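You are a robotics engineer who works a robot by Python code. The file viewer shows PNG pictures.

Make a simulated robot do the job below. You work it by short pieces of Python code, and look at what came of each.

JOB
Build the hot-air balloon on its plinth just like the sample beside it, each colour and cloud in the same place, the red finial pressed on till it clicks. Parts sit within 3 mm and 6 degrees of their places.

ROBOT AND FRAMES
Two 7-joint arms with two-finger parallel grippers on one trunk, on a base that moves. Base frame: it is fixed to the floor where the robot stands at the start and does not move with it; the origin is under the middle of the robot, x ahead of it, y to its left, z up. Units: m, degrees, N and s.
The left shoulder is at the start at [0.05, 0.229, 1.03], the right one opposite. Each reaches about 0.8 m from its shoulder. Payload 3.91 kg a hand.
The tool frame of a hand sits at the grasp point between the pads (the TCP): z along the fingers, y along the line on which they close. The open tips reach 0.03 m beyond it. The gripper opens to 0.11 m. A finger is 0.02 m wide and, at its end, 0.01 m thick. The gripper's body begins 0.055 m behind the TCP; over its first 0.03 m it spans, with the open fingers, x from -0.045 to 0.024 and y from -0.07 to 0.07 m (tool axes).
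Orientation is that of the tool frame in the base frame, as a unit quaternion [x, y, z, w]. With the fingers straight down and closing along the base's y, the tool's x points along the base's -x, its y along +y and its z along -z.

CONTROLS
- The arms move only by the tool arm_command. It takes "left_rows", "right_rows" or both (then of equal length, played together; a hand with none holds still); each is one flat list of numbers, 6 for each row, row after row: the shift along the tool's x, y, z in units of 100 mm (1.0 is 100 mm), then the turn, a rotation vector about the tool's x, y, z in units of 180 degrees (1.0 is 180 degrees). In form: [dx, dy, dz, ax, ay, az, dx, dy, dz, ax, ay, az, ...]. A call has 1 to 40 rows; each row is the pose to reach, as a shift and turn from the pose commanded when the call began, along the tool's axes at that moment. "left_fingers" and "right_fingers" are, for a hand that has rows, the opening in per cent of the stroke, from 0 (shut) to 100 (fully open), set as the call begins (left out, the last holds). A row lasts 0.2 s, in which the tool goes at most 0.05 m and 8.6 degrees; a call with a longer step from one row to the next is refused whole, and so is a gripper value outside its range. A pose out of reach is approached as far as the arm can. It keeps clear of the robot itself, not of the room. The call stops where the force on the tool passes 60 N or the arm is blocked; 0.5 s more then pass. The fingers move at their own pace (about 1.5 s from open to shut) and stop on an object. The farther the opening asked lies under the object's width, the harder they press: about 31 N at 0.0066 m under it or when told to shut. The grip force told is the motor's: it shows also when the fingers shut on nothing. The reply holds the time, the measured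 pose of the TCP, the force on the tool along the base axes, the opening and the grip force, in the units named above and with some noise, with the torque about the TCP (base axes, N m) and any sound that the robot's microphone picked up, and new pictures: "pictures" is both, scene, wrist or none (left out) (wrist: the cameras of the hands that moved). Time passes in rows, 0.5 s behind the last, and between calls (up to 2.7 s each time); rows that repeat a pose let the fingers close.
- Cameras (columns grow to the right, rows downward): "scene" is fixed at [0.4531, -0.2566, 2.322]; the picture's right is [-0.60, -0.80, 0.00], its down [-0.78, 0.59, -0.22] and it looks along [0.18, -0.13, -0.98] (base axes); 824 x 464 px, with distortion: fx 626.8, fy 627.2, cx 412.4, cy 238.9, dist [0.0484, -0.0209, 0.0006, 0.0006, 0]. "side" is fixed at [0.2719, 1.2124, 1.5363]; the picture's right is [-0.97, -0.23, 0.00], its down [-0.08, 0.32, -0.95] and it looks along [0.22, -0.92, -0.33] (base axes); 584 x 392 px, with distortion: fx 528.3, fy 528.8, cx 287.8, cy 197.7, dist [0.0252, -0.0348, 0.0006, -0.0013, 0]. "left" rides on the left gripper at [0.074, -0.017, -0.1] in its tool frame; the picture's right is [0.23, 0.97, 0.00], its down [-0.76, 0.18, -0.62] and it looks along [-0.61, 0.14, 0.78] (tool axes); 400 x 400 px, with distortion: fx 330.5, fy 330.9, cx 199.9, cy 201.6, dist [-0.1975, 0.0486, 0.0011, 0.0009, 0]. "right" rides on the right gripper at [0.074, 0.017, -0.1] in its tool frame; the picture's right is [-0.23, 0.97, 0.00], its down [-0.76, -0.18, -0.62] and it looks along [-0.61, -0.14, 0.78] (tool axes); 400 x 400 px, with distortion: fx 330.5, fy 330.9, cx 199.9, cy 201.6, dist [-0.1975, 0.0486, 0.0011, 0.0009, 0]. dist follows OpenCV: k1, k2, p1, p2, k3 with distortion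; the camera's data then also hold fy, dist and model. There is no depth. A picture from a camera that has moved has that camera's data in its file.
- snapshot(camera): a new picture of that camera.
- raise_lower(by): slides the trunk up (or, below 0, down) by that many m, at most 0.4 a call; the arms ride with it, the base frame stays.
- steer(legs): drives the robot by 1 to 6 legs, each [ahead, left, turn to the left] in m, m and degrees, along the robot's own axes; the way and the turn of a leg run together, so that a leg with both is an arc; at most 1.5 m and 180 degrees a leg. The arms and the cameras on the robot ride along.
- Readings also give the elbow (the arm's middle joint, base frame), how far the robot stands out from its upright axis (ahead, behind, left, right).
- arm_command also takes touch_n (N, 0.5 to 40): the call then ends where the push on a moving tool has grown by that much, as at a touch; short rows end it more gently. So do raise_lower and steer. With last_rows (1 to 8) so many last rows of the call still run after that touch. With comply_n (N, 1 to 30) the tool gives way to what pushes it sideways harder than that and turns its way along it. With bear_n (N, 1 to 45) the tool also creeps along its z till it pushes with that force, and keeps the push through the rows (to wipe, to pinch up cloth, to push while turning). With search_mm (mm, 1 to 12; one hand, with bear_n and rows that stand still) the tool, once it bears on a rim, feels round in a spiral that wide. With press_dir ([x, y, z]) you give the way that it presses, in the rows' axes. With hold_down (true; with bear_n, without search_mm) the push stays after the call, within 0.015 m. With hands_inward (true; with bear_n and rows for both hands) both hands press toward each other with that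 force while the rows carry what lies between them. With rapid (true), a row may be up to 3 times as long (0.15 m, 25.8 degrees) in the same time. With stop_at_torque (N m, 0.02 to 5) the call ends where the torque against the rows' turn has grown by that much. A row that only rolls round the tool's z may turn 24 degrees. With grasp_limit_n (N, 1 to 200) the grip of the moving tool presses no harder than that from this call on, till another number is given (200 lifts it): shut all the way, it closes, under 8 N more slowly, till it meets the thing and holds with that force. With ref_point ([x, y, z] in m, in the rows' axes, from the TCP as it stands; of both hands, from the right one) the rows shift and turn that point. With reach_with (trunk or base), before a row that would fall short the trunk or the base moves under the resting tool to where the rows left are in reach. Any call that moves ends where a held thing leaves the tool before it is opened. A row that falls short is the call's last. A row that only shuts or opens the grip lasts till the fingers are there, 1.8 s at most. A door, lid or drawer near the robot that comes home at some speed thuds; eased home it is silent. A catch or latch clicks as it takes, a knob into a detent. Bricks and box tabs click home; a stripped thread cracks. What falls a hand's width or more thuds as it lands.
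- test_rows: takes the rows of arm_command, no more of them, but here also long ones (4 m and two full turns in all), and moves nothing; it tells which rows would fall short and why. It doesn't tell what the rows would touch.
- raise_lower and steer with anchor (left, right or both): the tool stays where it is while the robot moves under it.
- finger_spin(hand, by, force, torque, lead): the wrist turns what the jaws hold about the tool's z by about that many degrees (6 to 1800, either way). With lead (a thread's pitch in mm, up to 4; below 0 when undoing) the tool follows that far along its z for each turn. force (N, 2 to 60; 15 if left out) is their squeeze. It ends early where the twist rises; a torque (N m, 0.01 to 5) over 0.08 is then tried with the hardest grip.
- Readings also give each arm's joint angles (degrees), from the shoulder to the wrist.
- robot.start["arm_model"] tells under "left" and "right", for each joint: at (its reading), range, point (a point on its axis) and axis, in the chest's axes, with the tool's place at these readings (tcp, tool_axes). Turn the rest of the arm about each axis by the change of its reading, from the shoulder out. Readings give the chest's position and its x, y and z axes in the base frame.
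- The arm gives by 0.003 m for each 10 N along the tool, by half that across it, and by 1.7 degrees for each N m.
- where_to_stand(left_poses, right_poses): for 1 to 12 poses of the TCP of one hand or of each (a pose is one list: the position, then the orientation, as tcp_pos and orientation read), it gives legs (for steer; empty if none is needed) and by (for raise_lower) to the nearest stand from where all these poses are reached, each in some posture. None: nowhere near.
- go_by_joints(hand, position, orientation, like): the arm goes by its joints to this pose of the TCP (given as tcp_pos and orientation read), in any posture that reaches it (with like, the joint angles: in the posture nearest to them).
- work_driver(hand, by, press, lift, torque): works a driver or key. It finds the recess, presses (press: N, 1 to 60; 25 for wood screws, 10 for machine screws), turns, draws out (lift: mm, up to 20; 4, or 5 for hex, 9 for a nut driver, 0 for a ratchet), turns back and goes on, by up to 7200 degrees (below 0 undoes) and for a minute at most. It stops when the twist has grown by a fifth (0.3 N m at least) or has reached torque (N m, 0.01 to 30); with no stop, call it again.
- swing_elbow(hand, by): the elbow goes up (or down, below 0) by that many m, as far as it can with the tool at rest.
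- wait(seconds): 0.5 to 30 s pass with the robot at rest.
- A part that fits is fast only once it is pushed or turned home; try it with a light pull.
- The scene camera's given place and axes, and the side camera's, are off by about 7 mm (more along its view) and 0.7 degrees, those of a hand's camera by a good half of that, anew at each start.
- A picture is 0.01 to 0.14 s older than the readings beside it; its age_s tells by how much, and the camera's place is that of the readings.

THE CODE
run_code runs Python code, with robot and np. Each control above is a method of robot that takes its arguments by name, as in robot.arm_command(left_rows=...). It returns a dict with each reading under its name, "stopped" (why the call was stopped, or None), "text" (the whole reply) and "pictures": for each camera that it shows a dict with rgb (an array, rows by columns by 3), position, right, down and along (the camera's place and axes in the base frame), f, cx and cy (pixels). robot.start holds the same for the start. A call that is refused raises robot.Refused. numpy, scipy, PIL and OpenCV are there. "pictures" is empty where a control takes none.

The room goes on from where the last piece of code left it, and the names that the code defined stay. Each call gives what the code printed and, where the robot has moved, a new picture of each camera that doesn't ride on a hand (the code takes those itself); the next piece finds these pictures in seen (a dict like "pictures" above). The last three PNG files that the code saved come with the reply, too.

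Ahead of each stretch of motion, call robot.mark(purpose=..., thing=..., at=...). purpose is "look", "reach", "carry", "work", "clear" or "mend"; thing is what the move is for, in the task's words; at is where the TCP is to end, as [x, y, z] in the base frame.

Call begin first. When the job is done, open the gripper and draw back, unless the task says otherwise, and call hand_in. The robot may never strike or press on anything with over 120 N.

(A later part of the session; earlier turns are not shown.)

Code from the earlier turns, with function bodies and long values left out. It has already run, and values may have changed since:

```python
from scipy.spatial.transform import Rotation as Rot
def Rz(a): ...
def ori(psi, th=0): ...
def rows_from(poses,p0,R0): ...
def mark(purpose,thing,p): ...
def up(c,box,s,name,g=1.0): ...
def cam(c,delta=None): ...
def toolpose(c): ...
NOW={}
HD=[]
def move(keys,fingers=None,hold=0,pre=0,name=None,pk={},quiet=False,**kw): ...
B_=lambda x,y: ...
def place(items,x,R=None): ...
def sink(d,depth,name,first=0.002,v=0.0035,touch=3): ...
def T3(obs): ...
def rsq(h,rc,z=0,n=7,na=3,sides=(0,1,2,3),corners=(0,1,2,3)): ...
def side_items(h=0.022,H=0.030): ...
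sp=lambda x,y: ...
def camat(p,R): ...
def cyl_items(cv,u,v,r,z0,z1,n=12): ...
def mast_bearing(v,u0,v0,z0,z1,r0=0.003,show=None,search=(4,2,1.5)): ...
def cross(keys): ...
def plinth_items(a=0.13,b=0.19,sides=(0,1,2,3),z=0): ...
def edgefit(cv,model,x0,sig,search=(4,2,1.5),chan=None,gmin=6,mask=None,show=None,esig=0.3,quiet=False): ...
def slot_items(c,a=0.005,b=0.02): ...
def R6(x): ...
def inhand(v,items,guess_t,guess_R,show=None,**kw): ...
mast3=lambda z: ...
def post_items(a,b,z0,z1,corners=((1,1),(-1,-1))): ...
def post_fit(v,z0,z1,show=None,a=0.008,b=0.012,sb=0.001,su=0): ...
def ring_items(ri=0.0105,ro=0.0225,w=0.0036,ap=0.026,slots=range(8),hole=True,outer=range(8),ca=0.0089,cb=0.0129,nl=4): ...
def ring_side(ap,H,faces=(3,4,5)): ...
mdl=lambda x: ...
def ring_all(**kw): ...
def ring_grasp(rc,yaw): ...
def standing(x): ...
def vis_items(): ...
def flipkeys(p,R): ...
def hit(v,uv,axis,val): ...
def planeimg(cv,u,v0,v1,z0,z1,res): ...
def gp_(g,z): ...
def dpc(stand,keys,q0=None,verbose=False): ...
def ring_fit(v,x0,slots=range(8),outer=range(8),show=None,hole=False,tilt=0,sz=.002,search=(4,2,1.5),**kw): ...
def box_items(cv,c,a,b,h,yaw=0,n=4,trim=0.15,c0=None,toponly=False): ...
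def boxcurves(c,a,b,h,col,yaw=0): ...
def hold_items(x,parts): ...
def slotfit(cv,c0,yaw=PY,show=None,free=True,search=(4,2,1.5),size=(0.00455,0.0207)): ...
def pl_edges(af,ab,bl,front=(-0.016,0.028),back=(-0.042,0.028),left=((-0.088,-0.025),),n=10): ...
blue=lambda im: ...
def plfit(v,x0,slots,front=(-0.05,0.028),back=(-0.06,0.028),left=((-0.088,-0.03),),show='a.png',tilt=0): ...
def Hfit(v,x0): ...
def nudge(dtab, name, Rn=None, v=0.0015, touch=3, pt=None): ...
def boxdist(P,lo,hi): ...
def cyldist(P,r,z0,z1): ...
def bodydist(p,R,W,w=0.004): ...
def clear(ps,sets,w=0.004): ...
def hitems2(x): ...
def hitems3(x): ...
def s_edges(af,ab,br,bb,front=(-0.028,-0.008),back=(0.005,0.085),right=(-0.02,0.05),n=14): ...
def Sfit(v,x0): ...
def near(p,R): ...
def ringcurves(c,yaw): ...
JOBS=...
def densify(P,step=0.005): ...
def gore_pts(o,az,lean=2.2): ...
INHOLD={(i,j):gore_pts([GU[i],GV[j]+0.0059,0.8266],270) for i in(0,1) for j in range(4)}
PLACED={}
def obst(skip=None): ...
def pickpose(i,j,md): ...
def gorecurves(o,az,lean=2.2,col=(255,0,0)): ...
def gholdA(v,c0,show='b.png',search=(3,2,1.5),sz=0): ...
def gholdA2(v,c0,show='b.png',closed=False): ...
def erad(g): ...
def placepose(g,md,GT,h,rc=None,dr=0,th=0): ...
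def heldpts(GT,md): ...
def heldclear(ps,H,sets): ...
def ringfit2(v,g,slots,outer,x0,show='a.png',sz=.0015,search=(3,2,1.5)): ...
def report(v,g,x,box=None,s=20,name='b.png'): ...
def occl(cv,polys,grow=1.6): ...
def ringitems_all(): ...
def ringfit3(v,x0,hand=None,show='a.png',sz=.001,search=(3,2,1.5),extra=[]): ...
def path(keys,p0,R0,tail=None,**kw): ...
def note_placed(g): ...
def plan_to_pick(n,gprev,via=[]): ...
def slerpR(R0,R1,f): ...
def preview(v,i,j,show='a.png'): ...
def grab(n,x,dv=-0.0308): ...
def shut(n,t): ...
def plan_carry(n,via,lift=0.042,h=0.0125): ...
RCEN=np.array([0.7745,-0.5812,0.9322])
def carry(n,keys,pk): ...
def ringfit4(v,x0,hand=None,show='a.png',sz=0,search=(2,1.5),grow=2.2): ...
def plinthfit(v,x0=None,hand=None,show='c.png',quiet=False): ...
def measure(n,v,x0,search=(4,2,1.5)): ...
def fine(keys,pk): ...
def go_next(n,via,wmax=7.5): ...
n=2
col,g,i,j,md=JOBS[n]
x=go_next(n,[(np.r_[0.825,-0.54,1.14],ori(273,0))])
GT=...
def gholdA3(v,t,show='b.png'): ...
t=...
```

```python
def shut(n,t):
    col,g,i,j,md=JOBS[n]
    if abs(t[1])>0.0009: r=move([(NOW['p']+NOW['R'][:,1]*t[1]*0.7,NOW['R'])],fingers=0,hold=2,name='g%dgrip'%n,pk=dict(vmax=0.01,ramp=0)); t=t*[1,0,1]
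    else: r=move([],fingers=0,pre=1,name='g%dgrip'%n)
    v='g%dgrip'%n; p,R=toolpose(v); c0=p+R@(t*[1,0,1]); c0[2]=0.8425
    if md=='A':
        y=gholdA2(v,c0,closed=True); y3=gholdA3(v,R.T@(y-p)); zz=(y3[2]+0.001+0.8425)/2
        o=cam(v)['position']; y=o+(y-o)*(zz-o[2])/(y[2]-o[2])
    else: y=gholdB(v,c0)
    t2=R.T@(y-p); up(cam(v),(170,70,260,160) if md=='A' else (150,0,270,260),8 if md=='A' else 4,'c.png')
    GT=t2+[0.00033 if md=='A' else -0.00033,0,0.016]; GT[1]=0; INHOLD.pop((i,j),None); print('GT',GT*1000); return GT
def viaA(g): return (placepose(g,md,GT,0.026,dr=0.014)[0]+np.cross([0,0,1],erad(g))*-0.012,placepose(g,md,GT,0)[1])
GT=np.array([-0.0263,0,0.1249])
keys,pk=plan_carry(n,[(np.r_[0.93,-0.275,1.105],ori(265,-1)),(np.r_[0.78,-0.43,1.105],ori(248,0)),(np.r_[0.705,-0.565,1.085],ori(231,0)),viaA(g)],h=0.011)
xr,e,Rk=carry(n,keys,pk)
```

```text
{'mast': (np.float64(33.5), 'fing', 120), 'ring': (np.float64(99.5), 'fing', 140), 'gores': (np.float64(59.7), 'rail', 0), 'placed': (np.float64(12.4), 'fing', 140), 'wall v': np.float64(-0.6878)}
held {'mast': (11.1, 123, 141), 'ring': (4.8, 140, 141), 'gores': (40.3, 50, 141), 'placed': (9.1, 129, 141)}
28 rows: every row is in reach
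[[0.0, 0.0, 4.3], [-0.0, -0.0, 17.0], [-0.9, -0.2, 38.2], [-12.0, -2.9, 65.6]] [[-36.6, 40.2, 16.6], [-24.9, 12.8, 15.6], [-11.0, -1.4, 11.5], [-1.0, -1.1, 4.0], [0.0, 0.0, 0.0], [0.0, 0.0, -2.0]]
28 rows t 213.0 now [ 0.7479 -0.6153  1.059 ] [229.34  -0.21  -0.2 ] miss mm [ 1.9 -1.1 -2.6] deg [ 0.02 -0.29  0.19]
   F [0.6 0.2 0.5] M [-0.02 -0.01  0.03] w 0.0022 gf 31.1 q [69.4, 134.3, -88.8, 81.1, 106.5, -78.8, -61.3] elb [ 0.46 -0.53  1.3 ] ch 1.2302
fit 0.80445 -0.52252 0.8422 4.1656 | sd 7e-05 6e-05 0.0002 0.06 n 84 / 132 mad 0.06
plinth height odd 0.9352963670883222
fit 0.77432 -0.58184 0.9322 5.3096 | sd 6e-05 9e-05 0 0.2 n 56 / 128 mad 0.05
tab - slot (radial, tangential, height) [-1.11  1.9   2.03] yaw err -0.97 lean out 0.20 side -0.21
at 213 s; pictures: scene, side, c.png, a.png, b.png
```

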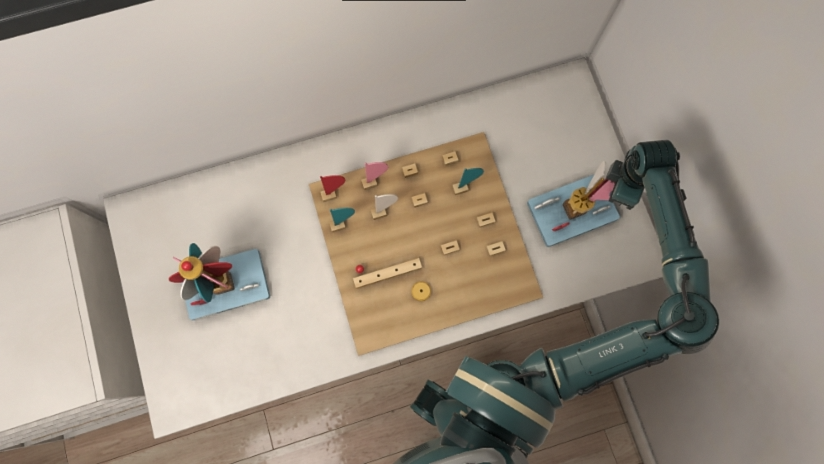

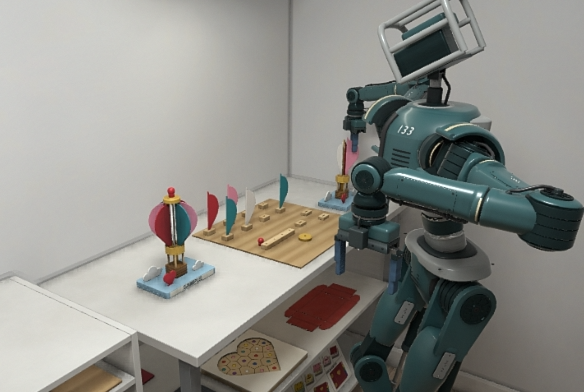

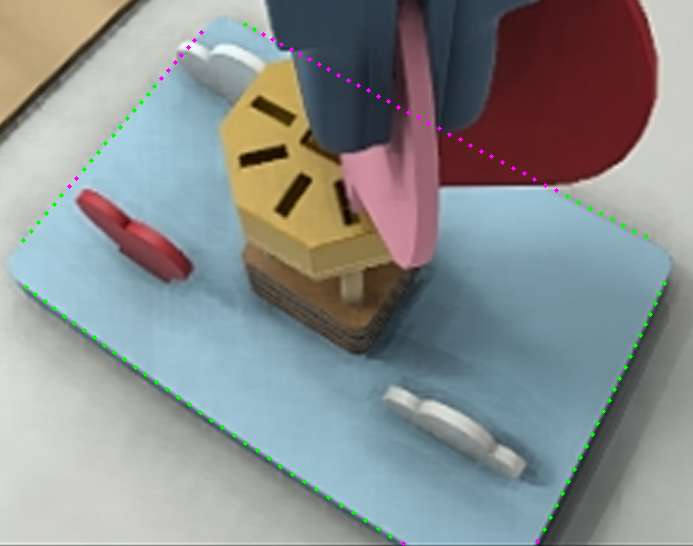

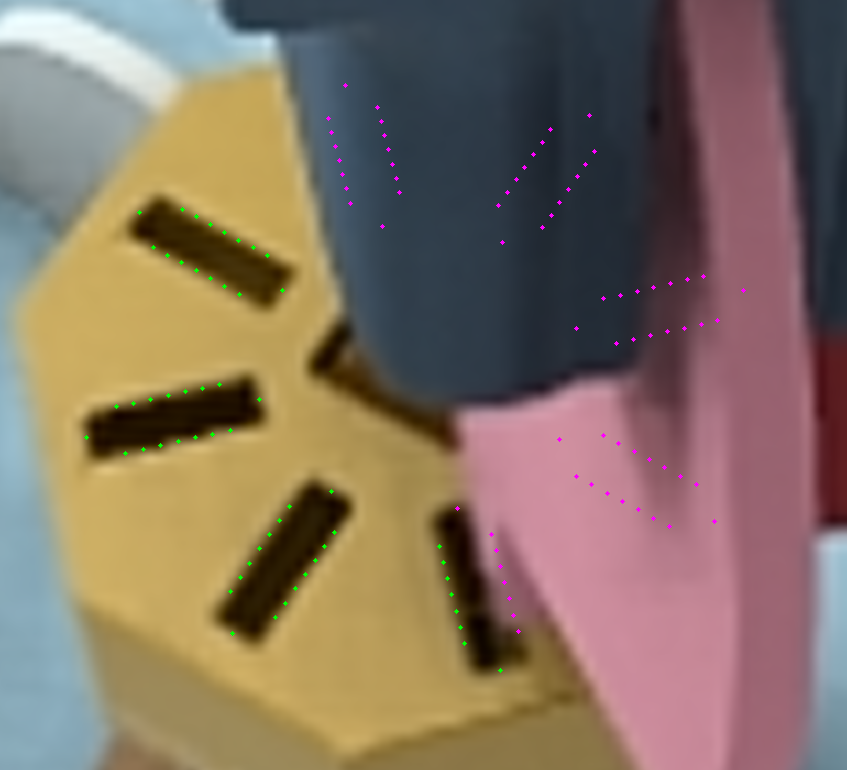

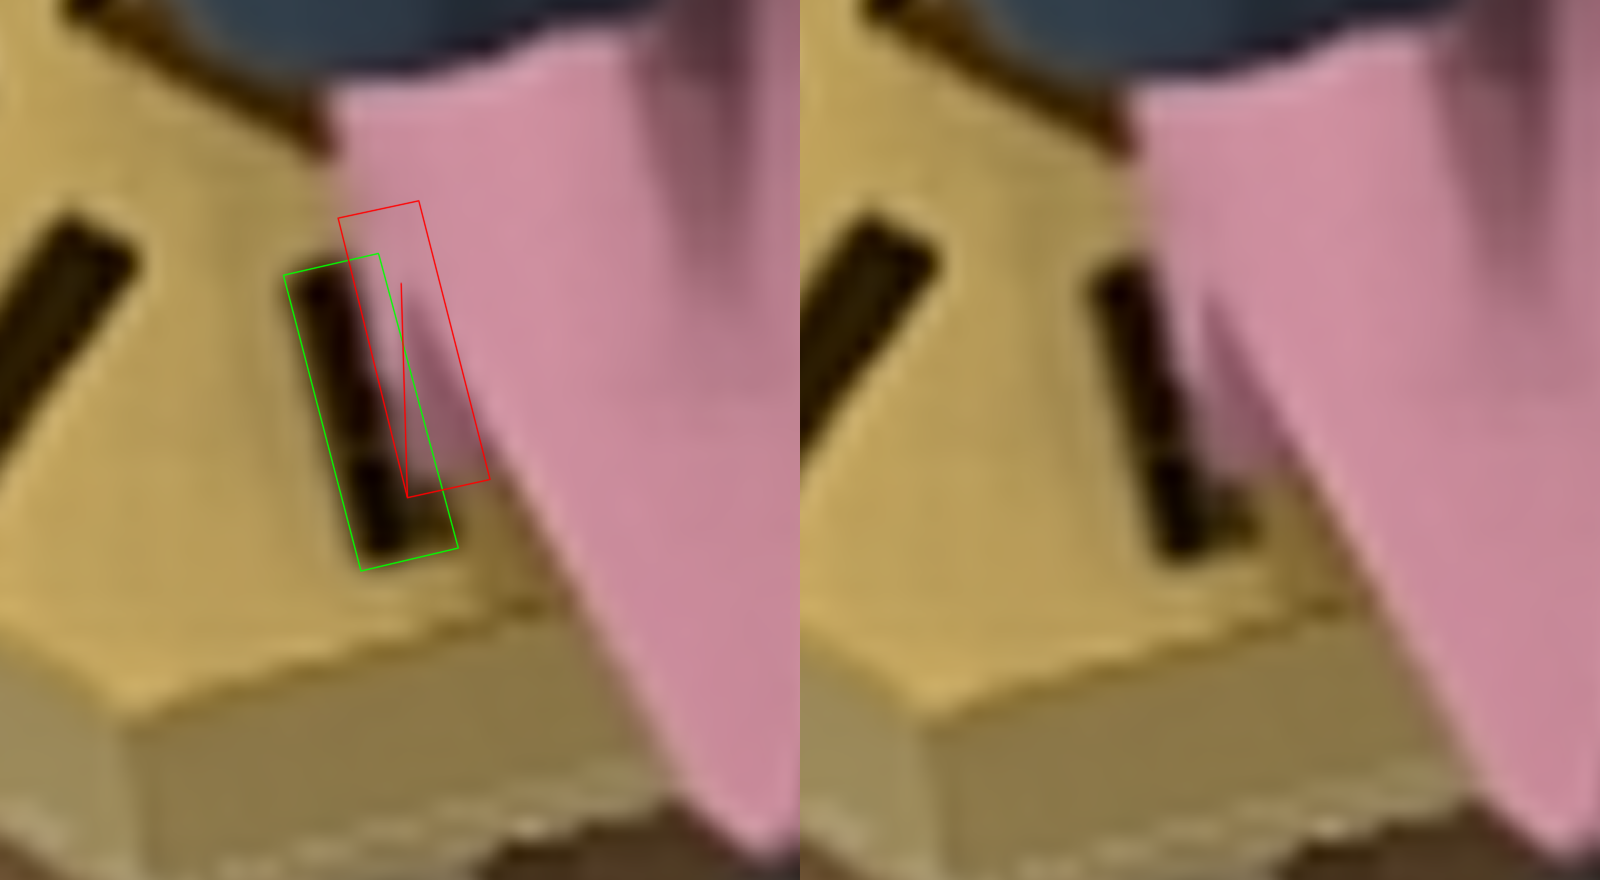

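```python
RYAW=5.1
for v,gg in (('g1hov',274),('g1mid',274),('g1mid2',274),('g1down',274),('g2hov',229)):
    P_=dict(PLACED)
    if gg==274: PLACED.pop(274)
    x_=ringfit4(v,[*RCEN,4.8],search=(4,2,1.5)); x_=ringfit4(v,x_,sz=0.003); PLACED.update(P_)
xp=plinthfit('g2hov')
```

```text
fit 0.77513 -0.58256 0.9322 4.3723 | sd 6e-05 0.0001 0 0.3 n 55 / 128 mad 0.1
fit 0.77513 -0.5828 0.93265 4.3432 | sd 7e-05 0.0006 0.001 0.3 n 55 / 128 mad 0.1
fit 0.77557 -0.58085 0.9322 4.5462 | sd 7e-05 0.0001 0 0.4 n 47 / 128 mad 0.1
fit 0.77554 -0.5814 0.9332 4.5066 | sd 7e-05 0.0007 0.001 0.4 n 47 / 128 mad 0.09
fit 0.77356 -0.58263 0.9322 4.6078 | sd 7e-05 0.0001 0 0.4 n 46 / 128 mad 0.1
fit 0.77356 -0.58277 0.93244 4.5509 | sd 8e-05 0.0006 0.001 0.4 n 46 / 128 mad 0.1
fit 0.77543 -0.58104 0.9322 5.2829 | sd 7e-05 0.0002 0 0.4 n 40 / 128 mad 0.1
fit 0.77542 -0.58108 0.93232 5.3747 | sd 7e-05 0.0007 0.001 0.4 n 40 / 128 mad 0.1
fit 0.77432 -0.58184 0.9322 5.3329 | sd 6e-05 9e-05 0 0.2 n 56 / 128 mad 0.05
fit 0.77447 -0.5817 0.93184 5.3504 | sd 0.0004 0.0004 0.001 0.2 n 56 / 128 mad 0.05
fit 0.80446 -0.52252 0.84219 4.1616 | sd 7e-05 6e-05 0.0002 0.06 n 84 / 132 mad 0.06
at 213 s; pictures: a.png, c.png
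```

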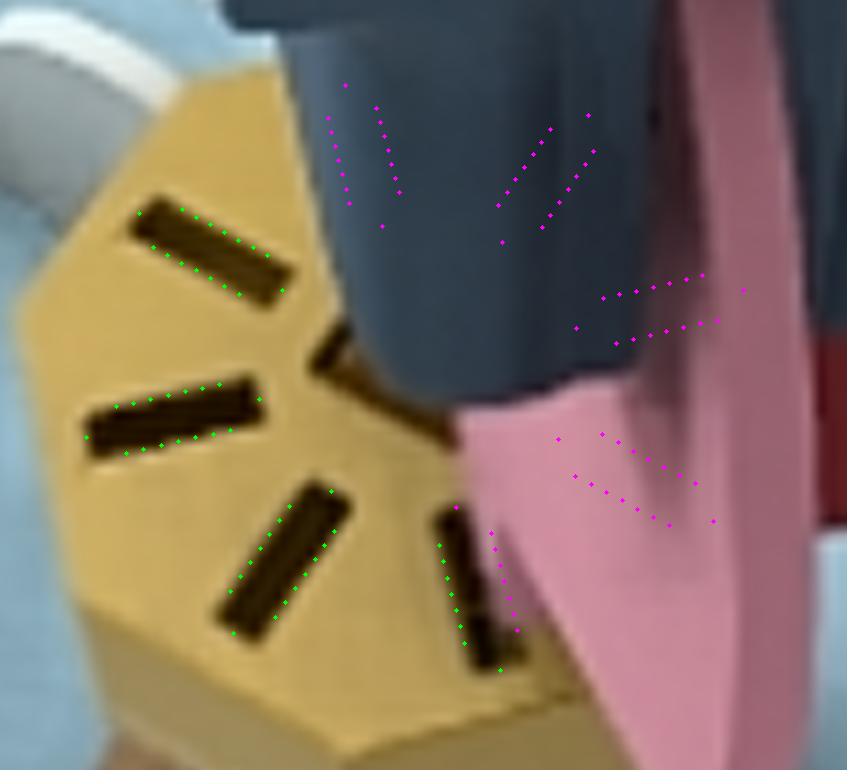

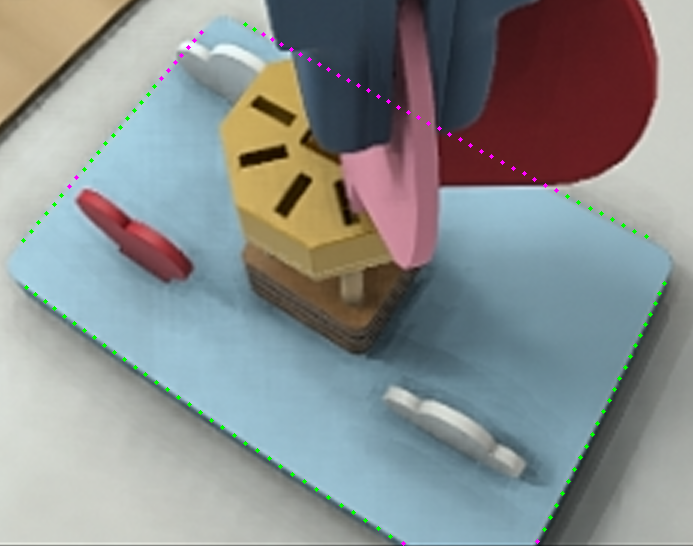

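```python
ZOFF=0.9316-0.8422
def measure(n,v,x0,search=(4,2,1.5),first=False):
    global ZOFF
    col,g,i,j,md=JOBS[n]; hand=None if md=='A' else HANDB
    xp=plinthfit(v,np.r_[x0[:2],0.8405]+Rz(4.1)@[0.0343,0.0572,0],hand=hand)
    if first:
        xr=ringfit4(v,[*x0[:2],0.9322,RYAW],search=search,hand=hand); xf=ringfit4(v,xr,sz=0.003,hand=hand)
        ZOFF=(0.9320+xf[2]-0.0006)/2-xp[2]; print('ZOFF',ZOFF); x0=xr; search=(2,1.5)
    z=xp[2]+ZOFF
    if abs(z-0.9322)>0.003: print('plinth height odd',z); z=0.9322
    xr=ringfit4(v,[*x0[:2],z,RYAW],search=search,hand=hand); e,Rk=report(v,g,xr); return xr,e,Rk
def carry(n,keys,pk):
    col,g,i,j,md=JOBS[n]
    mark('carry',col+' gore',placepose(g,md,GT,-0.018)[0])
    r=move(keys,name='g%dhov'%n,pk=pk)
    return measure(n,'g%dhov'%n,[*RCEN,RYAW],search=(5,3,2,1.5),first=True)
xr,e,Rk=measure(n,'g2hov',xr)
r=nudge(Rk@np.array([0.0008,-0.0016,-0.0011]),'g2mid',Rn=Rz(0.9)@NOW['R'],pt=GT,touch=2,v=0.0012)
xr,e,Rk=measure(n,'g2mid',xr)
```

```text
fit 0.80445 -0.52252 0.84219 4.1643 | sd 7e-05 6e-05 0.0002 0.06 n 84 / 132 mad 0.06
fit 0.77457 -0.58161 0.93159 5.3501 | sd 6e-05 9e-05 0 0.2 n 56 / 128 mad 0.06
tab - slot (radial, tangential, height) [-0.78  1.84  2.64] yaw err -1.01 lean out 0.20 side -0.21
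3 rows t 214.0 now [ 0.7452 -0.6149  1.0584] [229.77  -0.13  -0.14] miss mm [-1.2  0.3  0.5] deg [-0.01  0.1  -0.47]
   F [-0.   0.7 -0.8] M [-0.    0.01 -0.01] w 0.0022 gf 31.2 q [69.6, 134.8, -89.0, 81.9, 106.3, -78.6, -61.6] elb [ 0.46 -0.53  1.3 ] ch 1.2302
fit 0.80426 -0.52299 0.84267 4.0867 | sd 7e-05 6e-05 0.0002 0.05 n 84 / 132 mad 0.05
fit 0.7745 -0.58205 0.93207 5.3132 | sd 0.0001 0.0001 0 0.4 n 47 / 128 mad 0.05
tab - slot (radial, tangential, height) [ 0.34 -1.01  1.51] yaw err -0.54 lean out 0.13 side -0.14
at 214 s; pictures: scene, side, c.png, a.png, b.png
```

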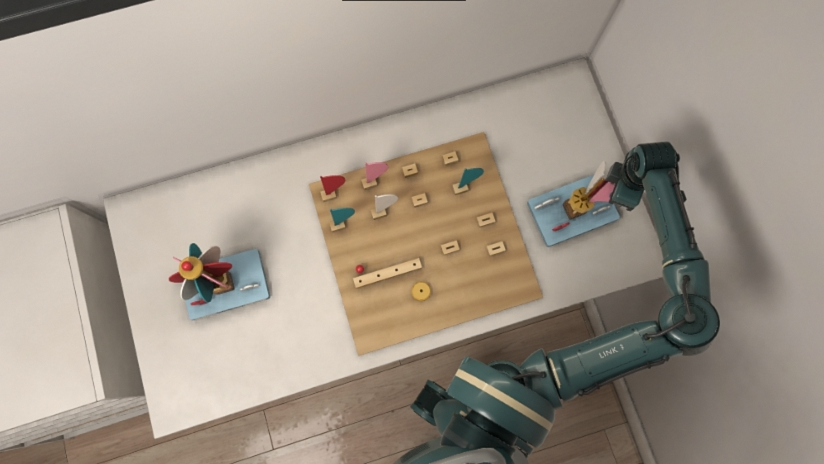

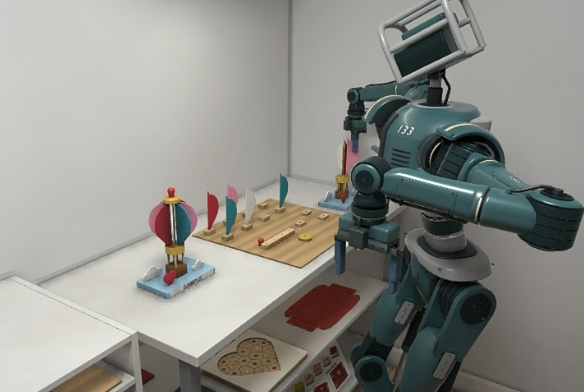

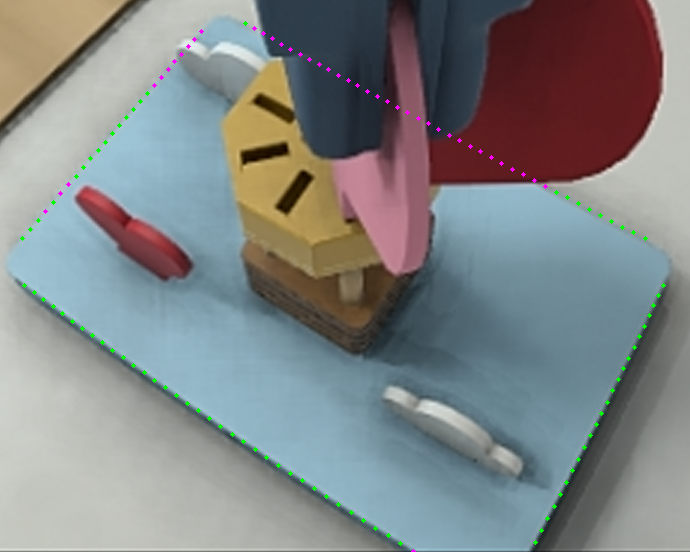

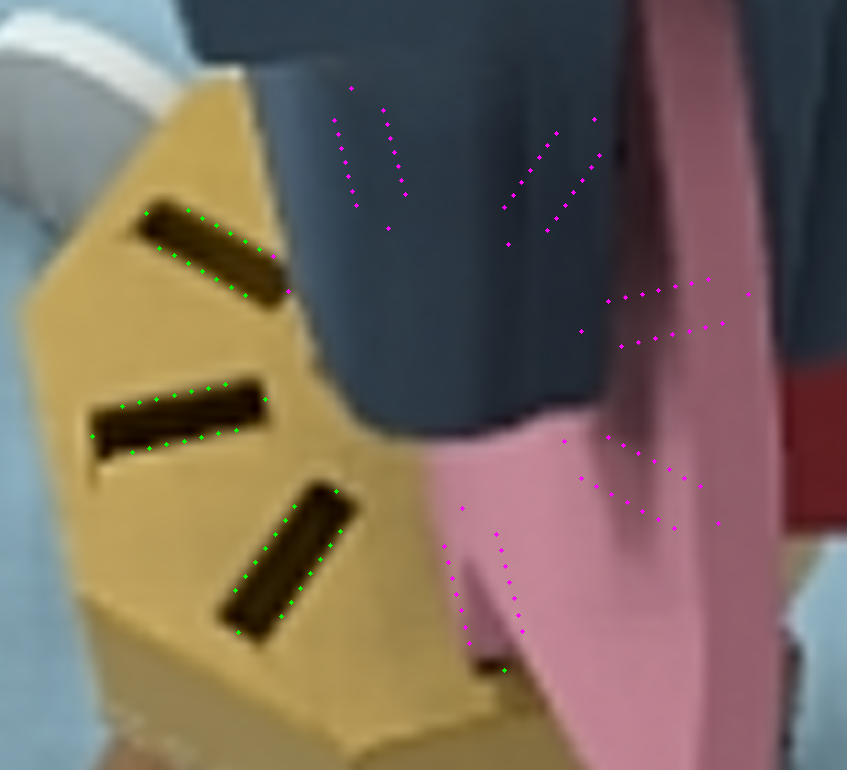

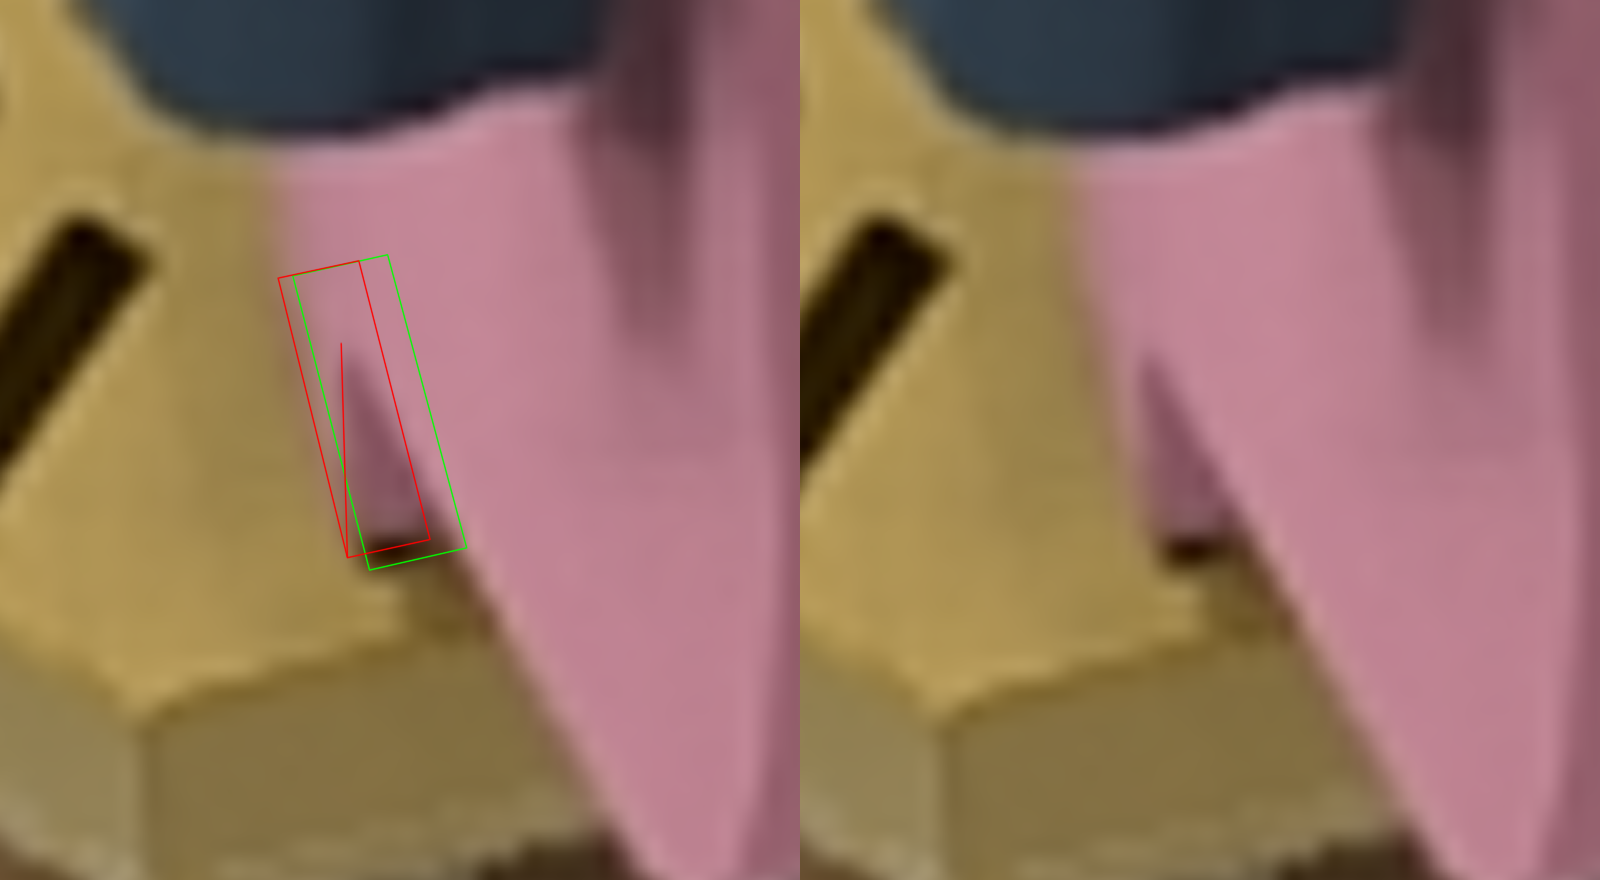

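```python
ring0=np.array([0.7745,-0.5816,0.9322])
for h in HD[-34:]:
    d=(h['p']-h['cp'])*1000; er=Rot.from_matrix(h['R']@h['cR'].T).as_rotvec(degrees=True)
    print('%-8s'%h['name'],np.round(d,1),np.round(er,2),h['q'],round(h['st'][3],4))
```

```text
cHgrip   [ 2.3 -0.4 -0.1] [-0.06  0.02 -0.39] [  80.1   78.2 -116.3  108.    69.2  -86.   -10.6] 1.2312
cHhov    [0.8 0.2 0.7] [-0.22 -0.33 -0.1 ] [  83.5  122.  -121.4  109.1   52.   -71.   -49.1] 1.2304
cHmid    [0.6 0.4 0.8] [-0.2  -0.32 -0.09] [  83.5  121.8 -122.2  108.7   51.8  -70.2  -48.7] 1.2304
cHdown   [2.4 0.3 0.6] [-0.21 -0.4  -0.11] [  83.8  120.2 -124.8  107.4   51.1  -68.3  -47. ] 1.2305
cHopen   [ 1.2  1.1 -1.8] [-0.08  0.1  -0.17] [  83.8  119.9 -124.9  106.9   51.7  -68.3  -47.4] 1.2304
cSpre    [ 0.7  0.9 -0.2] [ 0.02 -0.19  0.05] [  93.7  123.6 -119.   115.4   77.9  -66.2  -53.2] 1.2304
cSat     [ 3.3  0.6 -0.7] [ 0.19 -0.36 -0.3 ] [  94.1  121.1 -123.8  113.2   76.6  -61.9  -51.6] 1.2289
cSgrip   [ 1.1 -0.2 -0.7] [-0.33 -0.2  -0.22] [  93.9  121.  -123.8  113.4   76.2  -62.2  -51.1] 1.229
cSway    [ 1.7  0.9 -0.7] [-0.35  0.02 -0.41] [  90.5  130.4 -117.2   70.3  101.   -65.6 -114.2] 1.2259
cShov    [2.  0.7 1.3] [ 0.12  0.03 -0.06] [  93.7  125.  -119.    63.7  102.4  -66.8 -115.8] 1.2259
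cSmid    [0.8 0.5 0.9] [ 0.16  0.   -0.01] [  94.6  124.7 -120.4   63.   102.5  -66.2 -116.1] 1.2259
cSdown   [ 1.  -0.3  1.6] [-0.    0.1  -0.09] [  96.7  124.1 -123.    61.5  102.6  -65.1 -116.7] 1.2259
cSopen   [ 1.7  0.7 -1. ] [0.13 0.08 0.01] [  96.8  124.1 -123.2   61.6  102.5  -65.  -116.6] 1.2259
g0pre    [ 2.4 -0.1 -0.7] [-0.11 -0.19 -0.1 ] [ 68.4  82.3 -68.7  52.2  89.7 -87.5 -78. ] 1.2282
g0at     [ 2.2 -1.   0.7] [-0.25 -0.09 -0.26] [ 60.1  79.4 -70.8  48.5  94.9 -78.7 -79.8] 1.2282
g0grip   [ 2.2 -1.   0.6] [-0.25 -0.09 -0.26] [ 60.1  79.4 -70.8  48.5  94.9 -78.6 -79.8] 1.2282
g0hov    [1.5 0.4 0.1] [ 0.08 -0.03 -0.3 ] [  77.2  122.7  -84.6   68.3   98.6  -87.7 -150.8] 1.2272
g0mid    [ 1.   1.1 -0.4] [-0.03 -0.01 -0.28] [  77.4  122.4  -85.2   68.3   98.6  -87.2 -150.6] 1.2272
g0mid2   [ 0.4  0.2 -0.3] [-0.07  0.05 -0.37] [  77.5  122.6  -85.3   68.5   98.6  -87.2 -150.6] 1.2272
g0down   [ 1.6 -1.4  1.9] [ 0.01 -0.03 -0.28] [  78.9  122.   -89.    68.1   98.8  -84.5 -150.9] 1.2272
g0open   [ 1.6 -1.4  1.9] [ 0.01 -0.04 -0.28] [  78.9  122.   -89.    68.1   98.8  -84.5 -150.9] 1.2272
g1pre    [1.9 1.7 1.3] [-0.01 -0.17 -0.27] [ 60.3  89.6 -64.4  87.9  91.6 -84.3 -49.5] 1.2272
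g1at     [1.3 0.9 1.1] [ 0.08 -0.25 -0.11] [ 54.1  87.5 -68.7  84.8  91.6 -73.8 -51. ] 1.2272
g1grip   [1.  1.  1.1] [ 0.09 -0.18 -0.07] [ 54.1  87.5 -68.7  84.8  91.7 -73.9 -51.1] 1.2272
g1hov    [ 1.7 -0.  -0.1] [ 0.03 -0.07 -0.11] [  72.6  127.7  -87.    71.6  103.4  -83.2 -108.2] 1.2305
g1mid    [2.1 0.1 0.7] [ 0.08 -0.16 -0.06] [  73.   127.7  -87.8   71.5  103.4  -82.7 -108.4] 1.2305
g1mid2   [-0.8 -0.1 -0.5] [ 0.06 -0.11 -0.17] [  73.1  128.   -88.    72.4  103.3  -82.4 -107.8] 1.2305
g1down   [ 2.   1.7 -0.3] [ 0.08 -0.08 -0.16] [  74.6  127.   -91.4   71.8  103.1  -80.1 -108. ] 1.2305
g1open   [ 2.   1.6 -0.3] [ 0.08 -0.08 -0.16] [  74.6  127.   -91.4   71.8  103.1  -80.1 -108. ] 1.2305
g2pre    [1.2 0.7 0.7] [-0.11 -0.05  0.04] [ 57.6  72.6 -48.1  59.8  78.4 -93.8 -64.3] 1.2306
g2at     [0.8 0.8 0.8] [-0.15  0.03 -0.01] [ 50.4  70.3 -48.7  56.7  79.8 -85.1 -65.3] 1.2305
g2grip   [-0.   0.9  1.9] [-0.1   0.03 -0.03] [ 50.5  70.2 -48.8  56.6  79.7 -85.1 -65.3] 1.2305
g2hov    [1.7 0.1 0.1] [-0.08 -0.26  0.16] [ 69.4 134.3 -88.8  81.1 106.5 -78.8 -61.3] 1.2302
g2mid    [0.5 0.4 0.6] [-0.09 -0.16 -0.31] [ 69.6 134.8 -89.   81.9 106.3 -78.6 -61.6] 1.2302
at 214 s; pictures: none, as the robot has not moved
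```

```python
r=sink(Rk@[-0.00015,0.00055,0],0.0205,'g2down',first=0.0003,v=0.002,touch=2.5)
xr,e,Rk=measure(n,'g2down',xr)
```

```text
12 rows t 216.7 now [ 0.7464 -0.6149  1.0383] [229.73  -0.15  -0.1 ] miss mm [0.7 0.2 0.4] deg [ 0.04  0.02 -0.04]
   F [-0.2 -0.6 -0.6] M [ 0.01 -0.02 -0.03] w 0.0022 gf 31.1 q [71.1, 134.0, -92.2, 81.9, 105.6, -76.1, -61.4] elb [ 0.46 -0.54  1.29] ch 1.2302
fit 0.80483 -0.5231 0.84202 4.0835 | sd 7e-05 6e-05 0.0002 0.05 n 80 / 132 mad 0.06
fit 0.775 -0.58193 0.93142 4.6838 | sd 0.0001 0.0001 0 0.4 n 40 / 128 mad 0.1
tab - slot (radial, tangential, height) [  0.01  -0.23 -17.92] yaw err 0.05 lean out 0.15 side -0.10
at 217 s; pictures: scene, side, c.png, a.png, b.png
```

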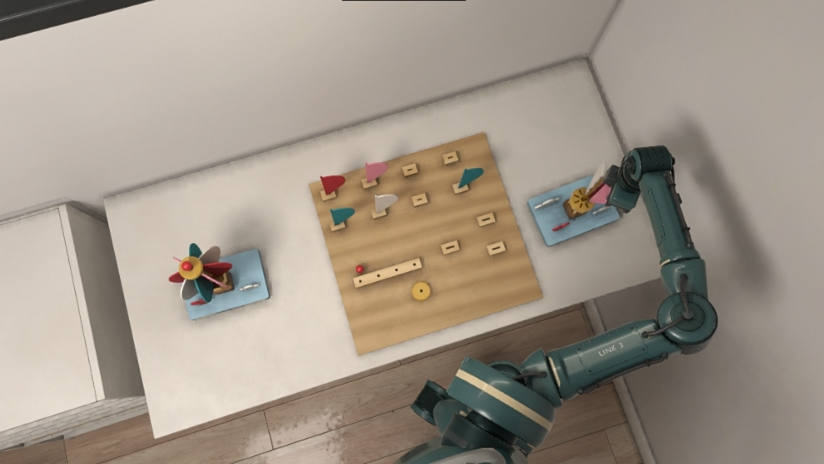

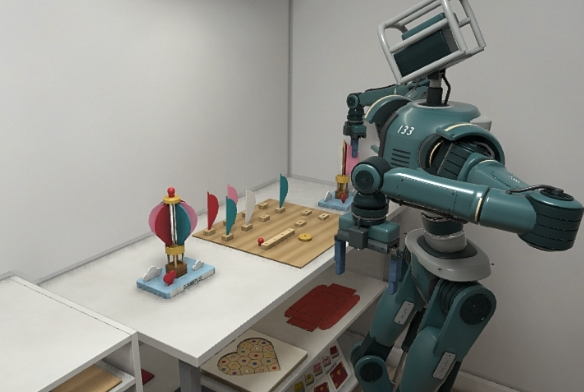

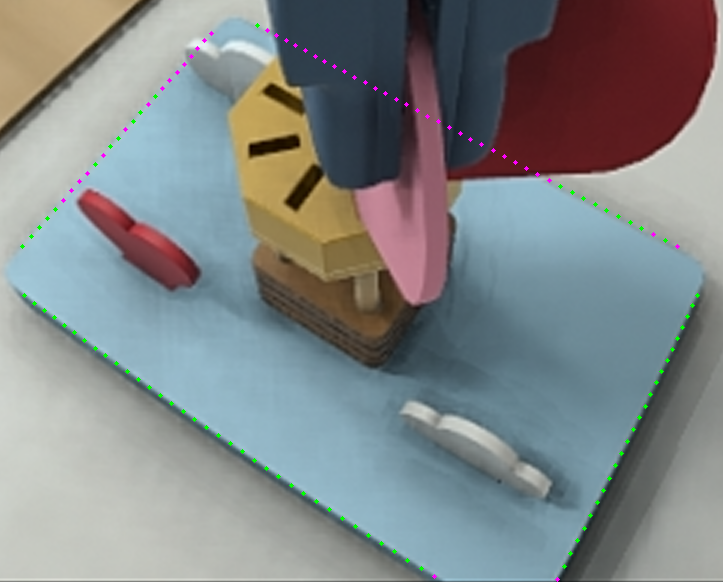

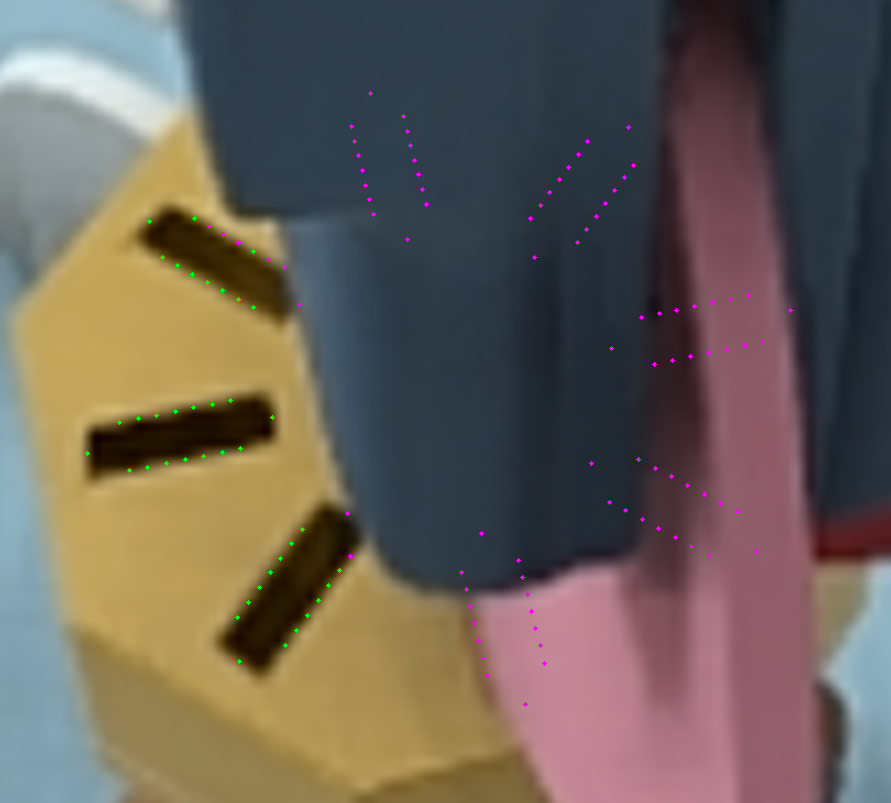

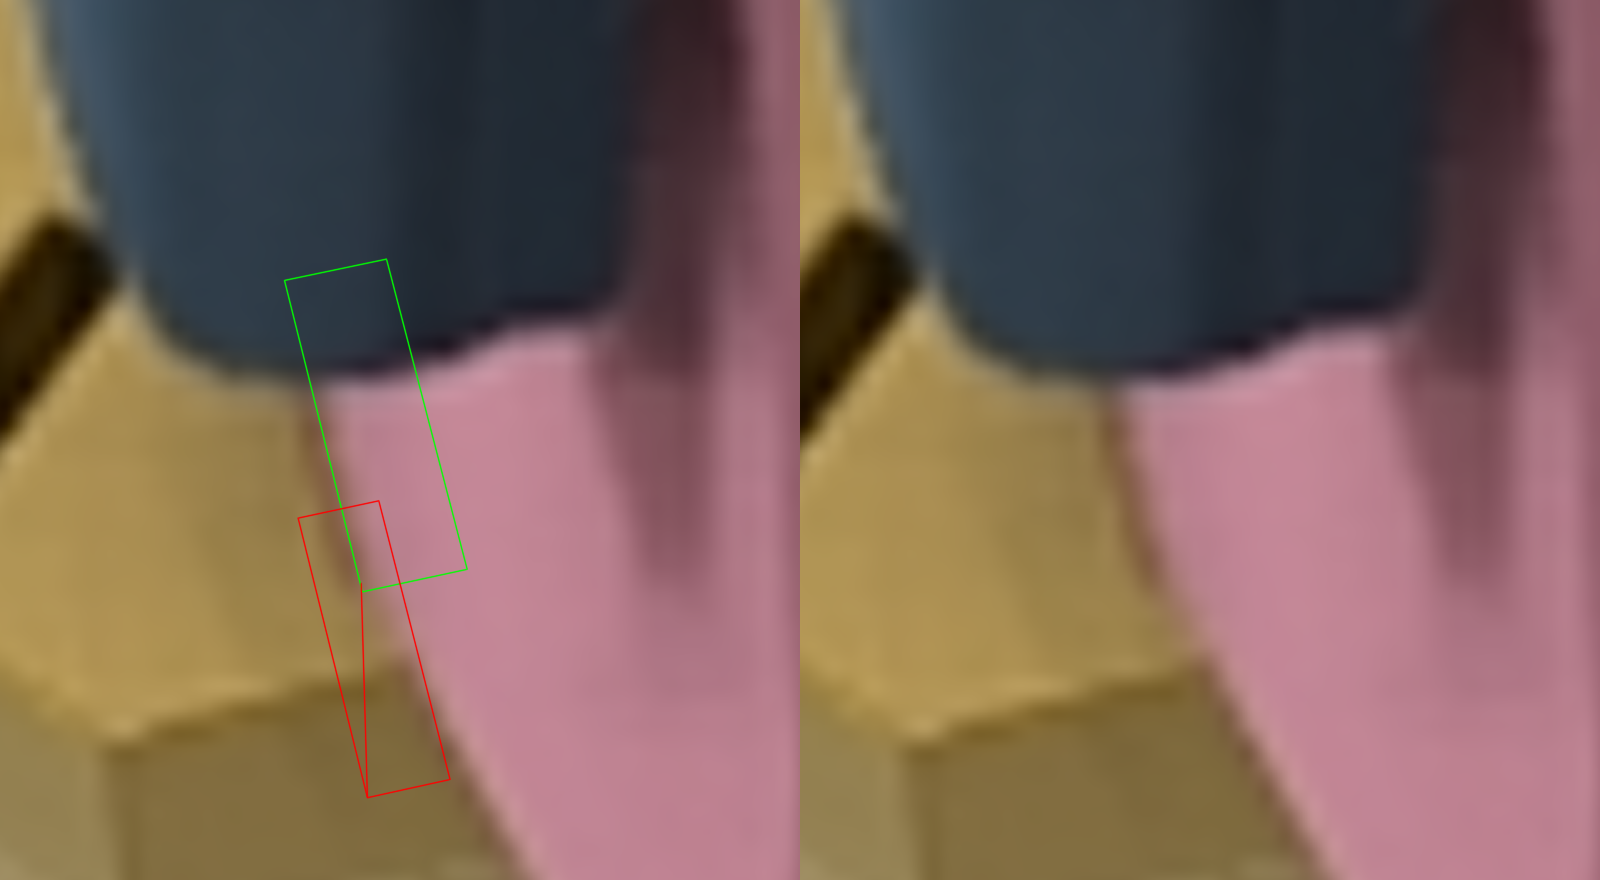

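```python
RYAW=4.6
n=3; col,g,i,j,md=JOBS[n]
x=go_next(n,[(np.r_[0.79,-0.545,1.14],ori(245,0))])
```

```text
{'mast': (np.float64(23.1), 'fing', 9), 'ring': (np.float64(128.3), 'fing', 0), 'gores': (np.float64(17.8), 'fing', 56), 'placed': (np.float64(12.4), 'fing', 0), 'wall v': np.float64(-0.6908)}
reach True worst 0.012416087646163997 14
1 rows t 217.3 now [ 0.7463 -0.615   1.0383] [229.72  -0.18  -0.1 ] miss mm [-0.1 -0.  -0.1] deg [ 0.02 -0.02 -0.01]
   F [-0.2 -0.1  0. ] M [0.   0.   0.01] w 0.0173 gf 0.0 q [71.1, 134.0, -92.3, 81.9, 105.6, -76.1, -61.4] elb [ 0.46 -0.54  1.29] ch 1.2302
14 rows t 220.5 now [ 0.9081 -0.3667  1.0115] [270.36  -2.13   0.17] miss mm [-0.7  0.6 -1.5] deg [-0.07  0.17  0.36]
   F [-0.3 -0.   0.2] M [-0.01 -0.   -0.01] w 0.0173 gf 0.0 q [55.4, 100.0, -67.9, 81.3, 99.7, -78.3, -66.5] elb [ 0.63 -0.48  1.25] ch 1.2302
fit 0.90959 -0.33638 0.8425 | sd 0.0001 0.0002 0 n 18 / 18 mad 0.16
holder off [0.8 0.1 0. ]
at 221 s; pictures: scene, side, c.png, b.png, a.png
```

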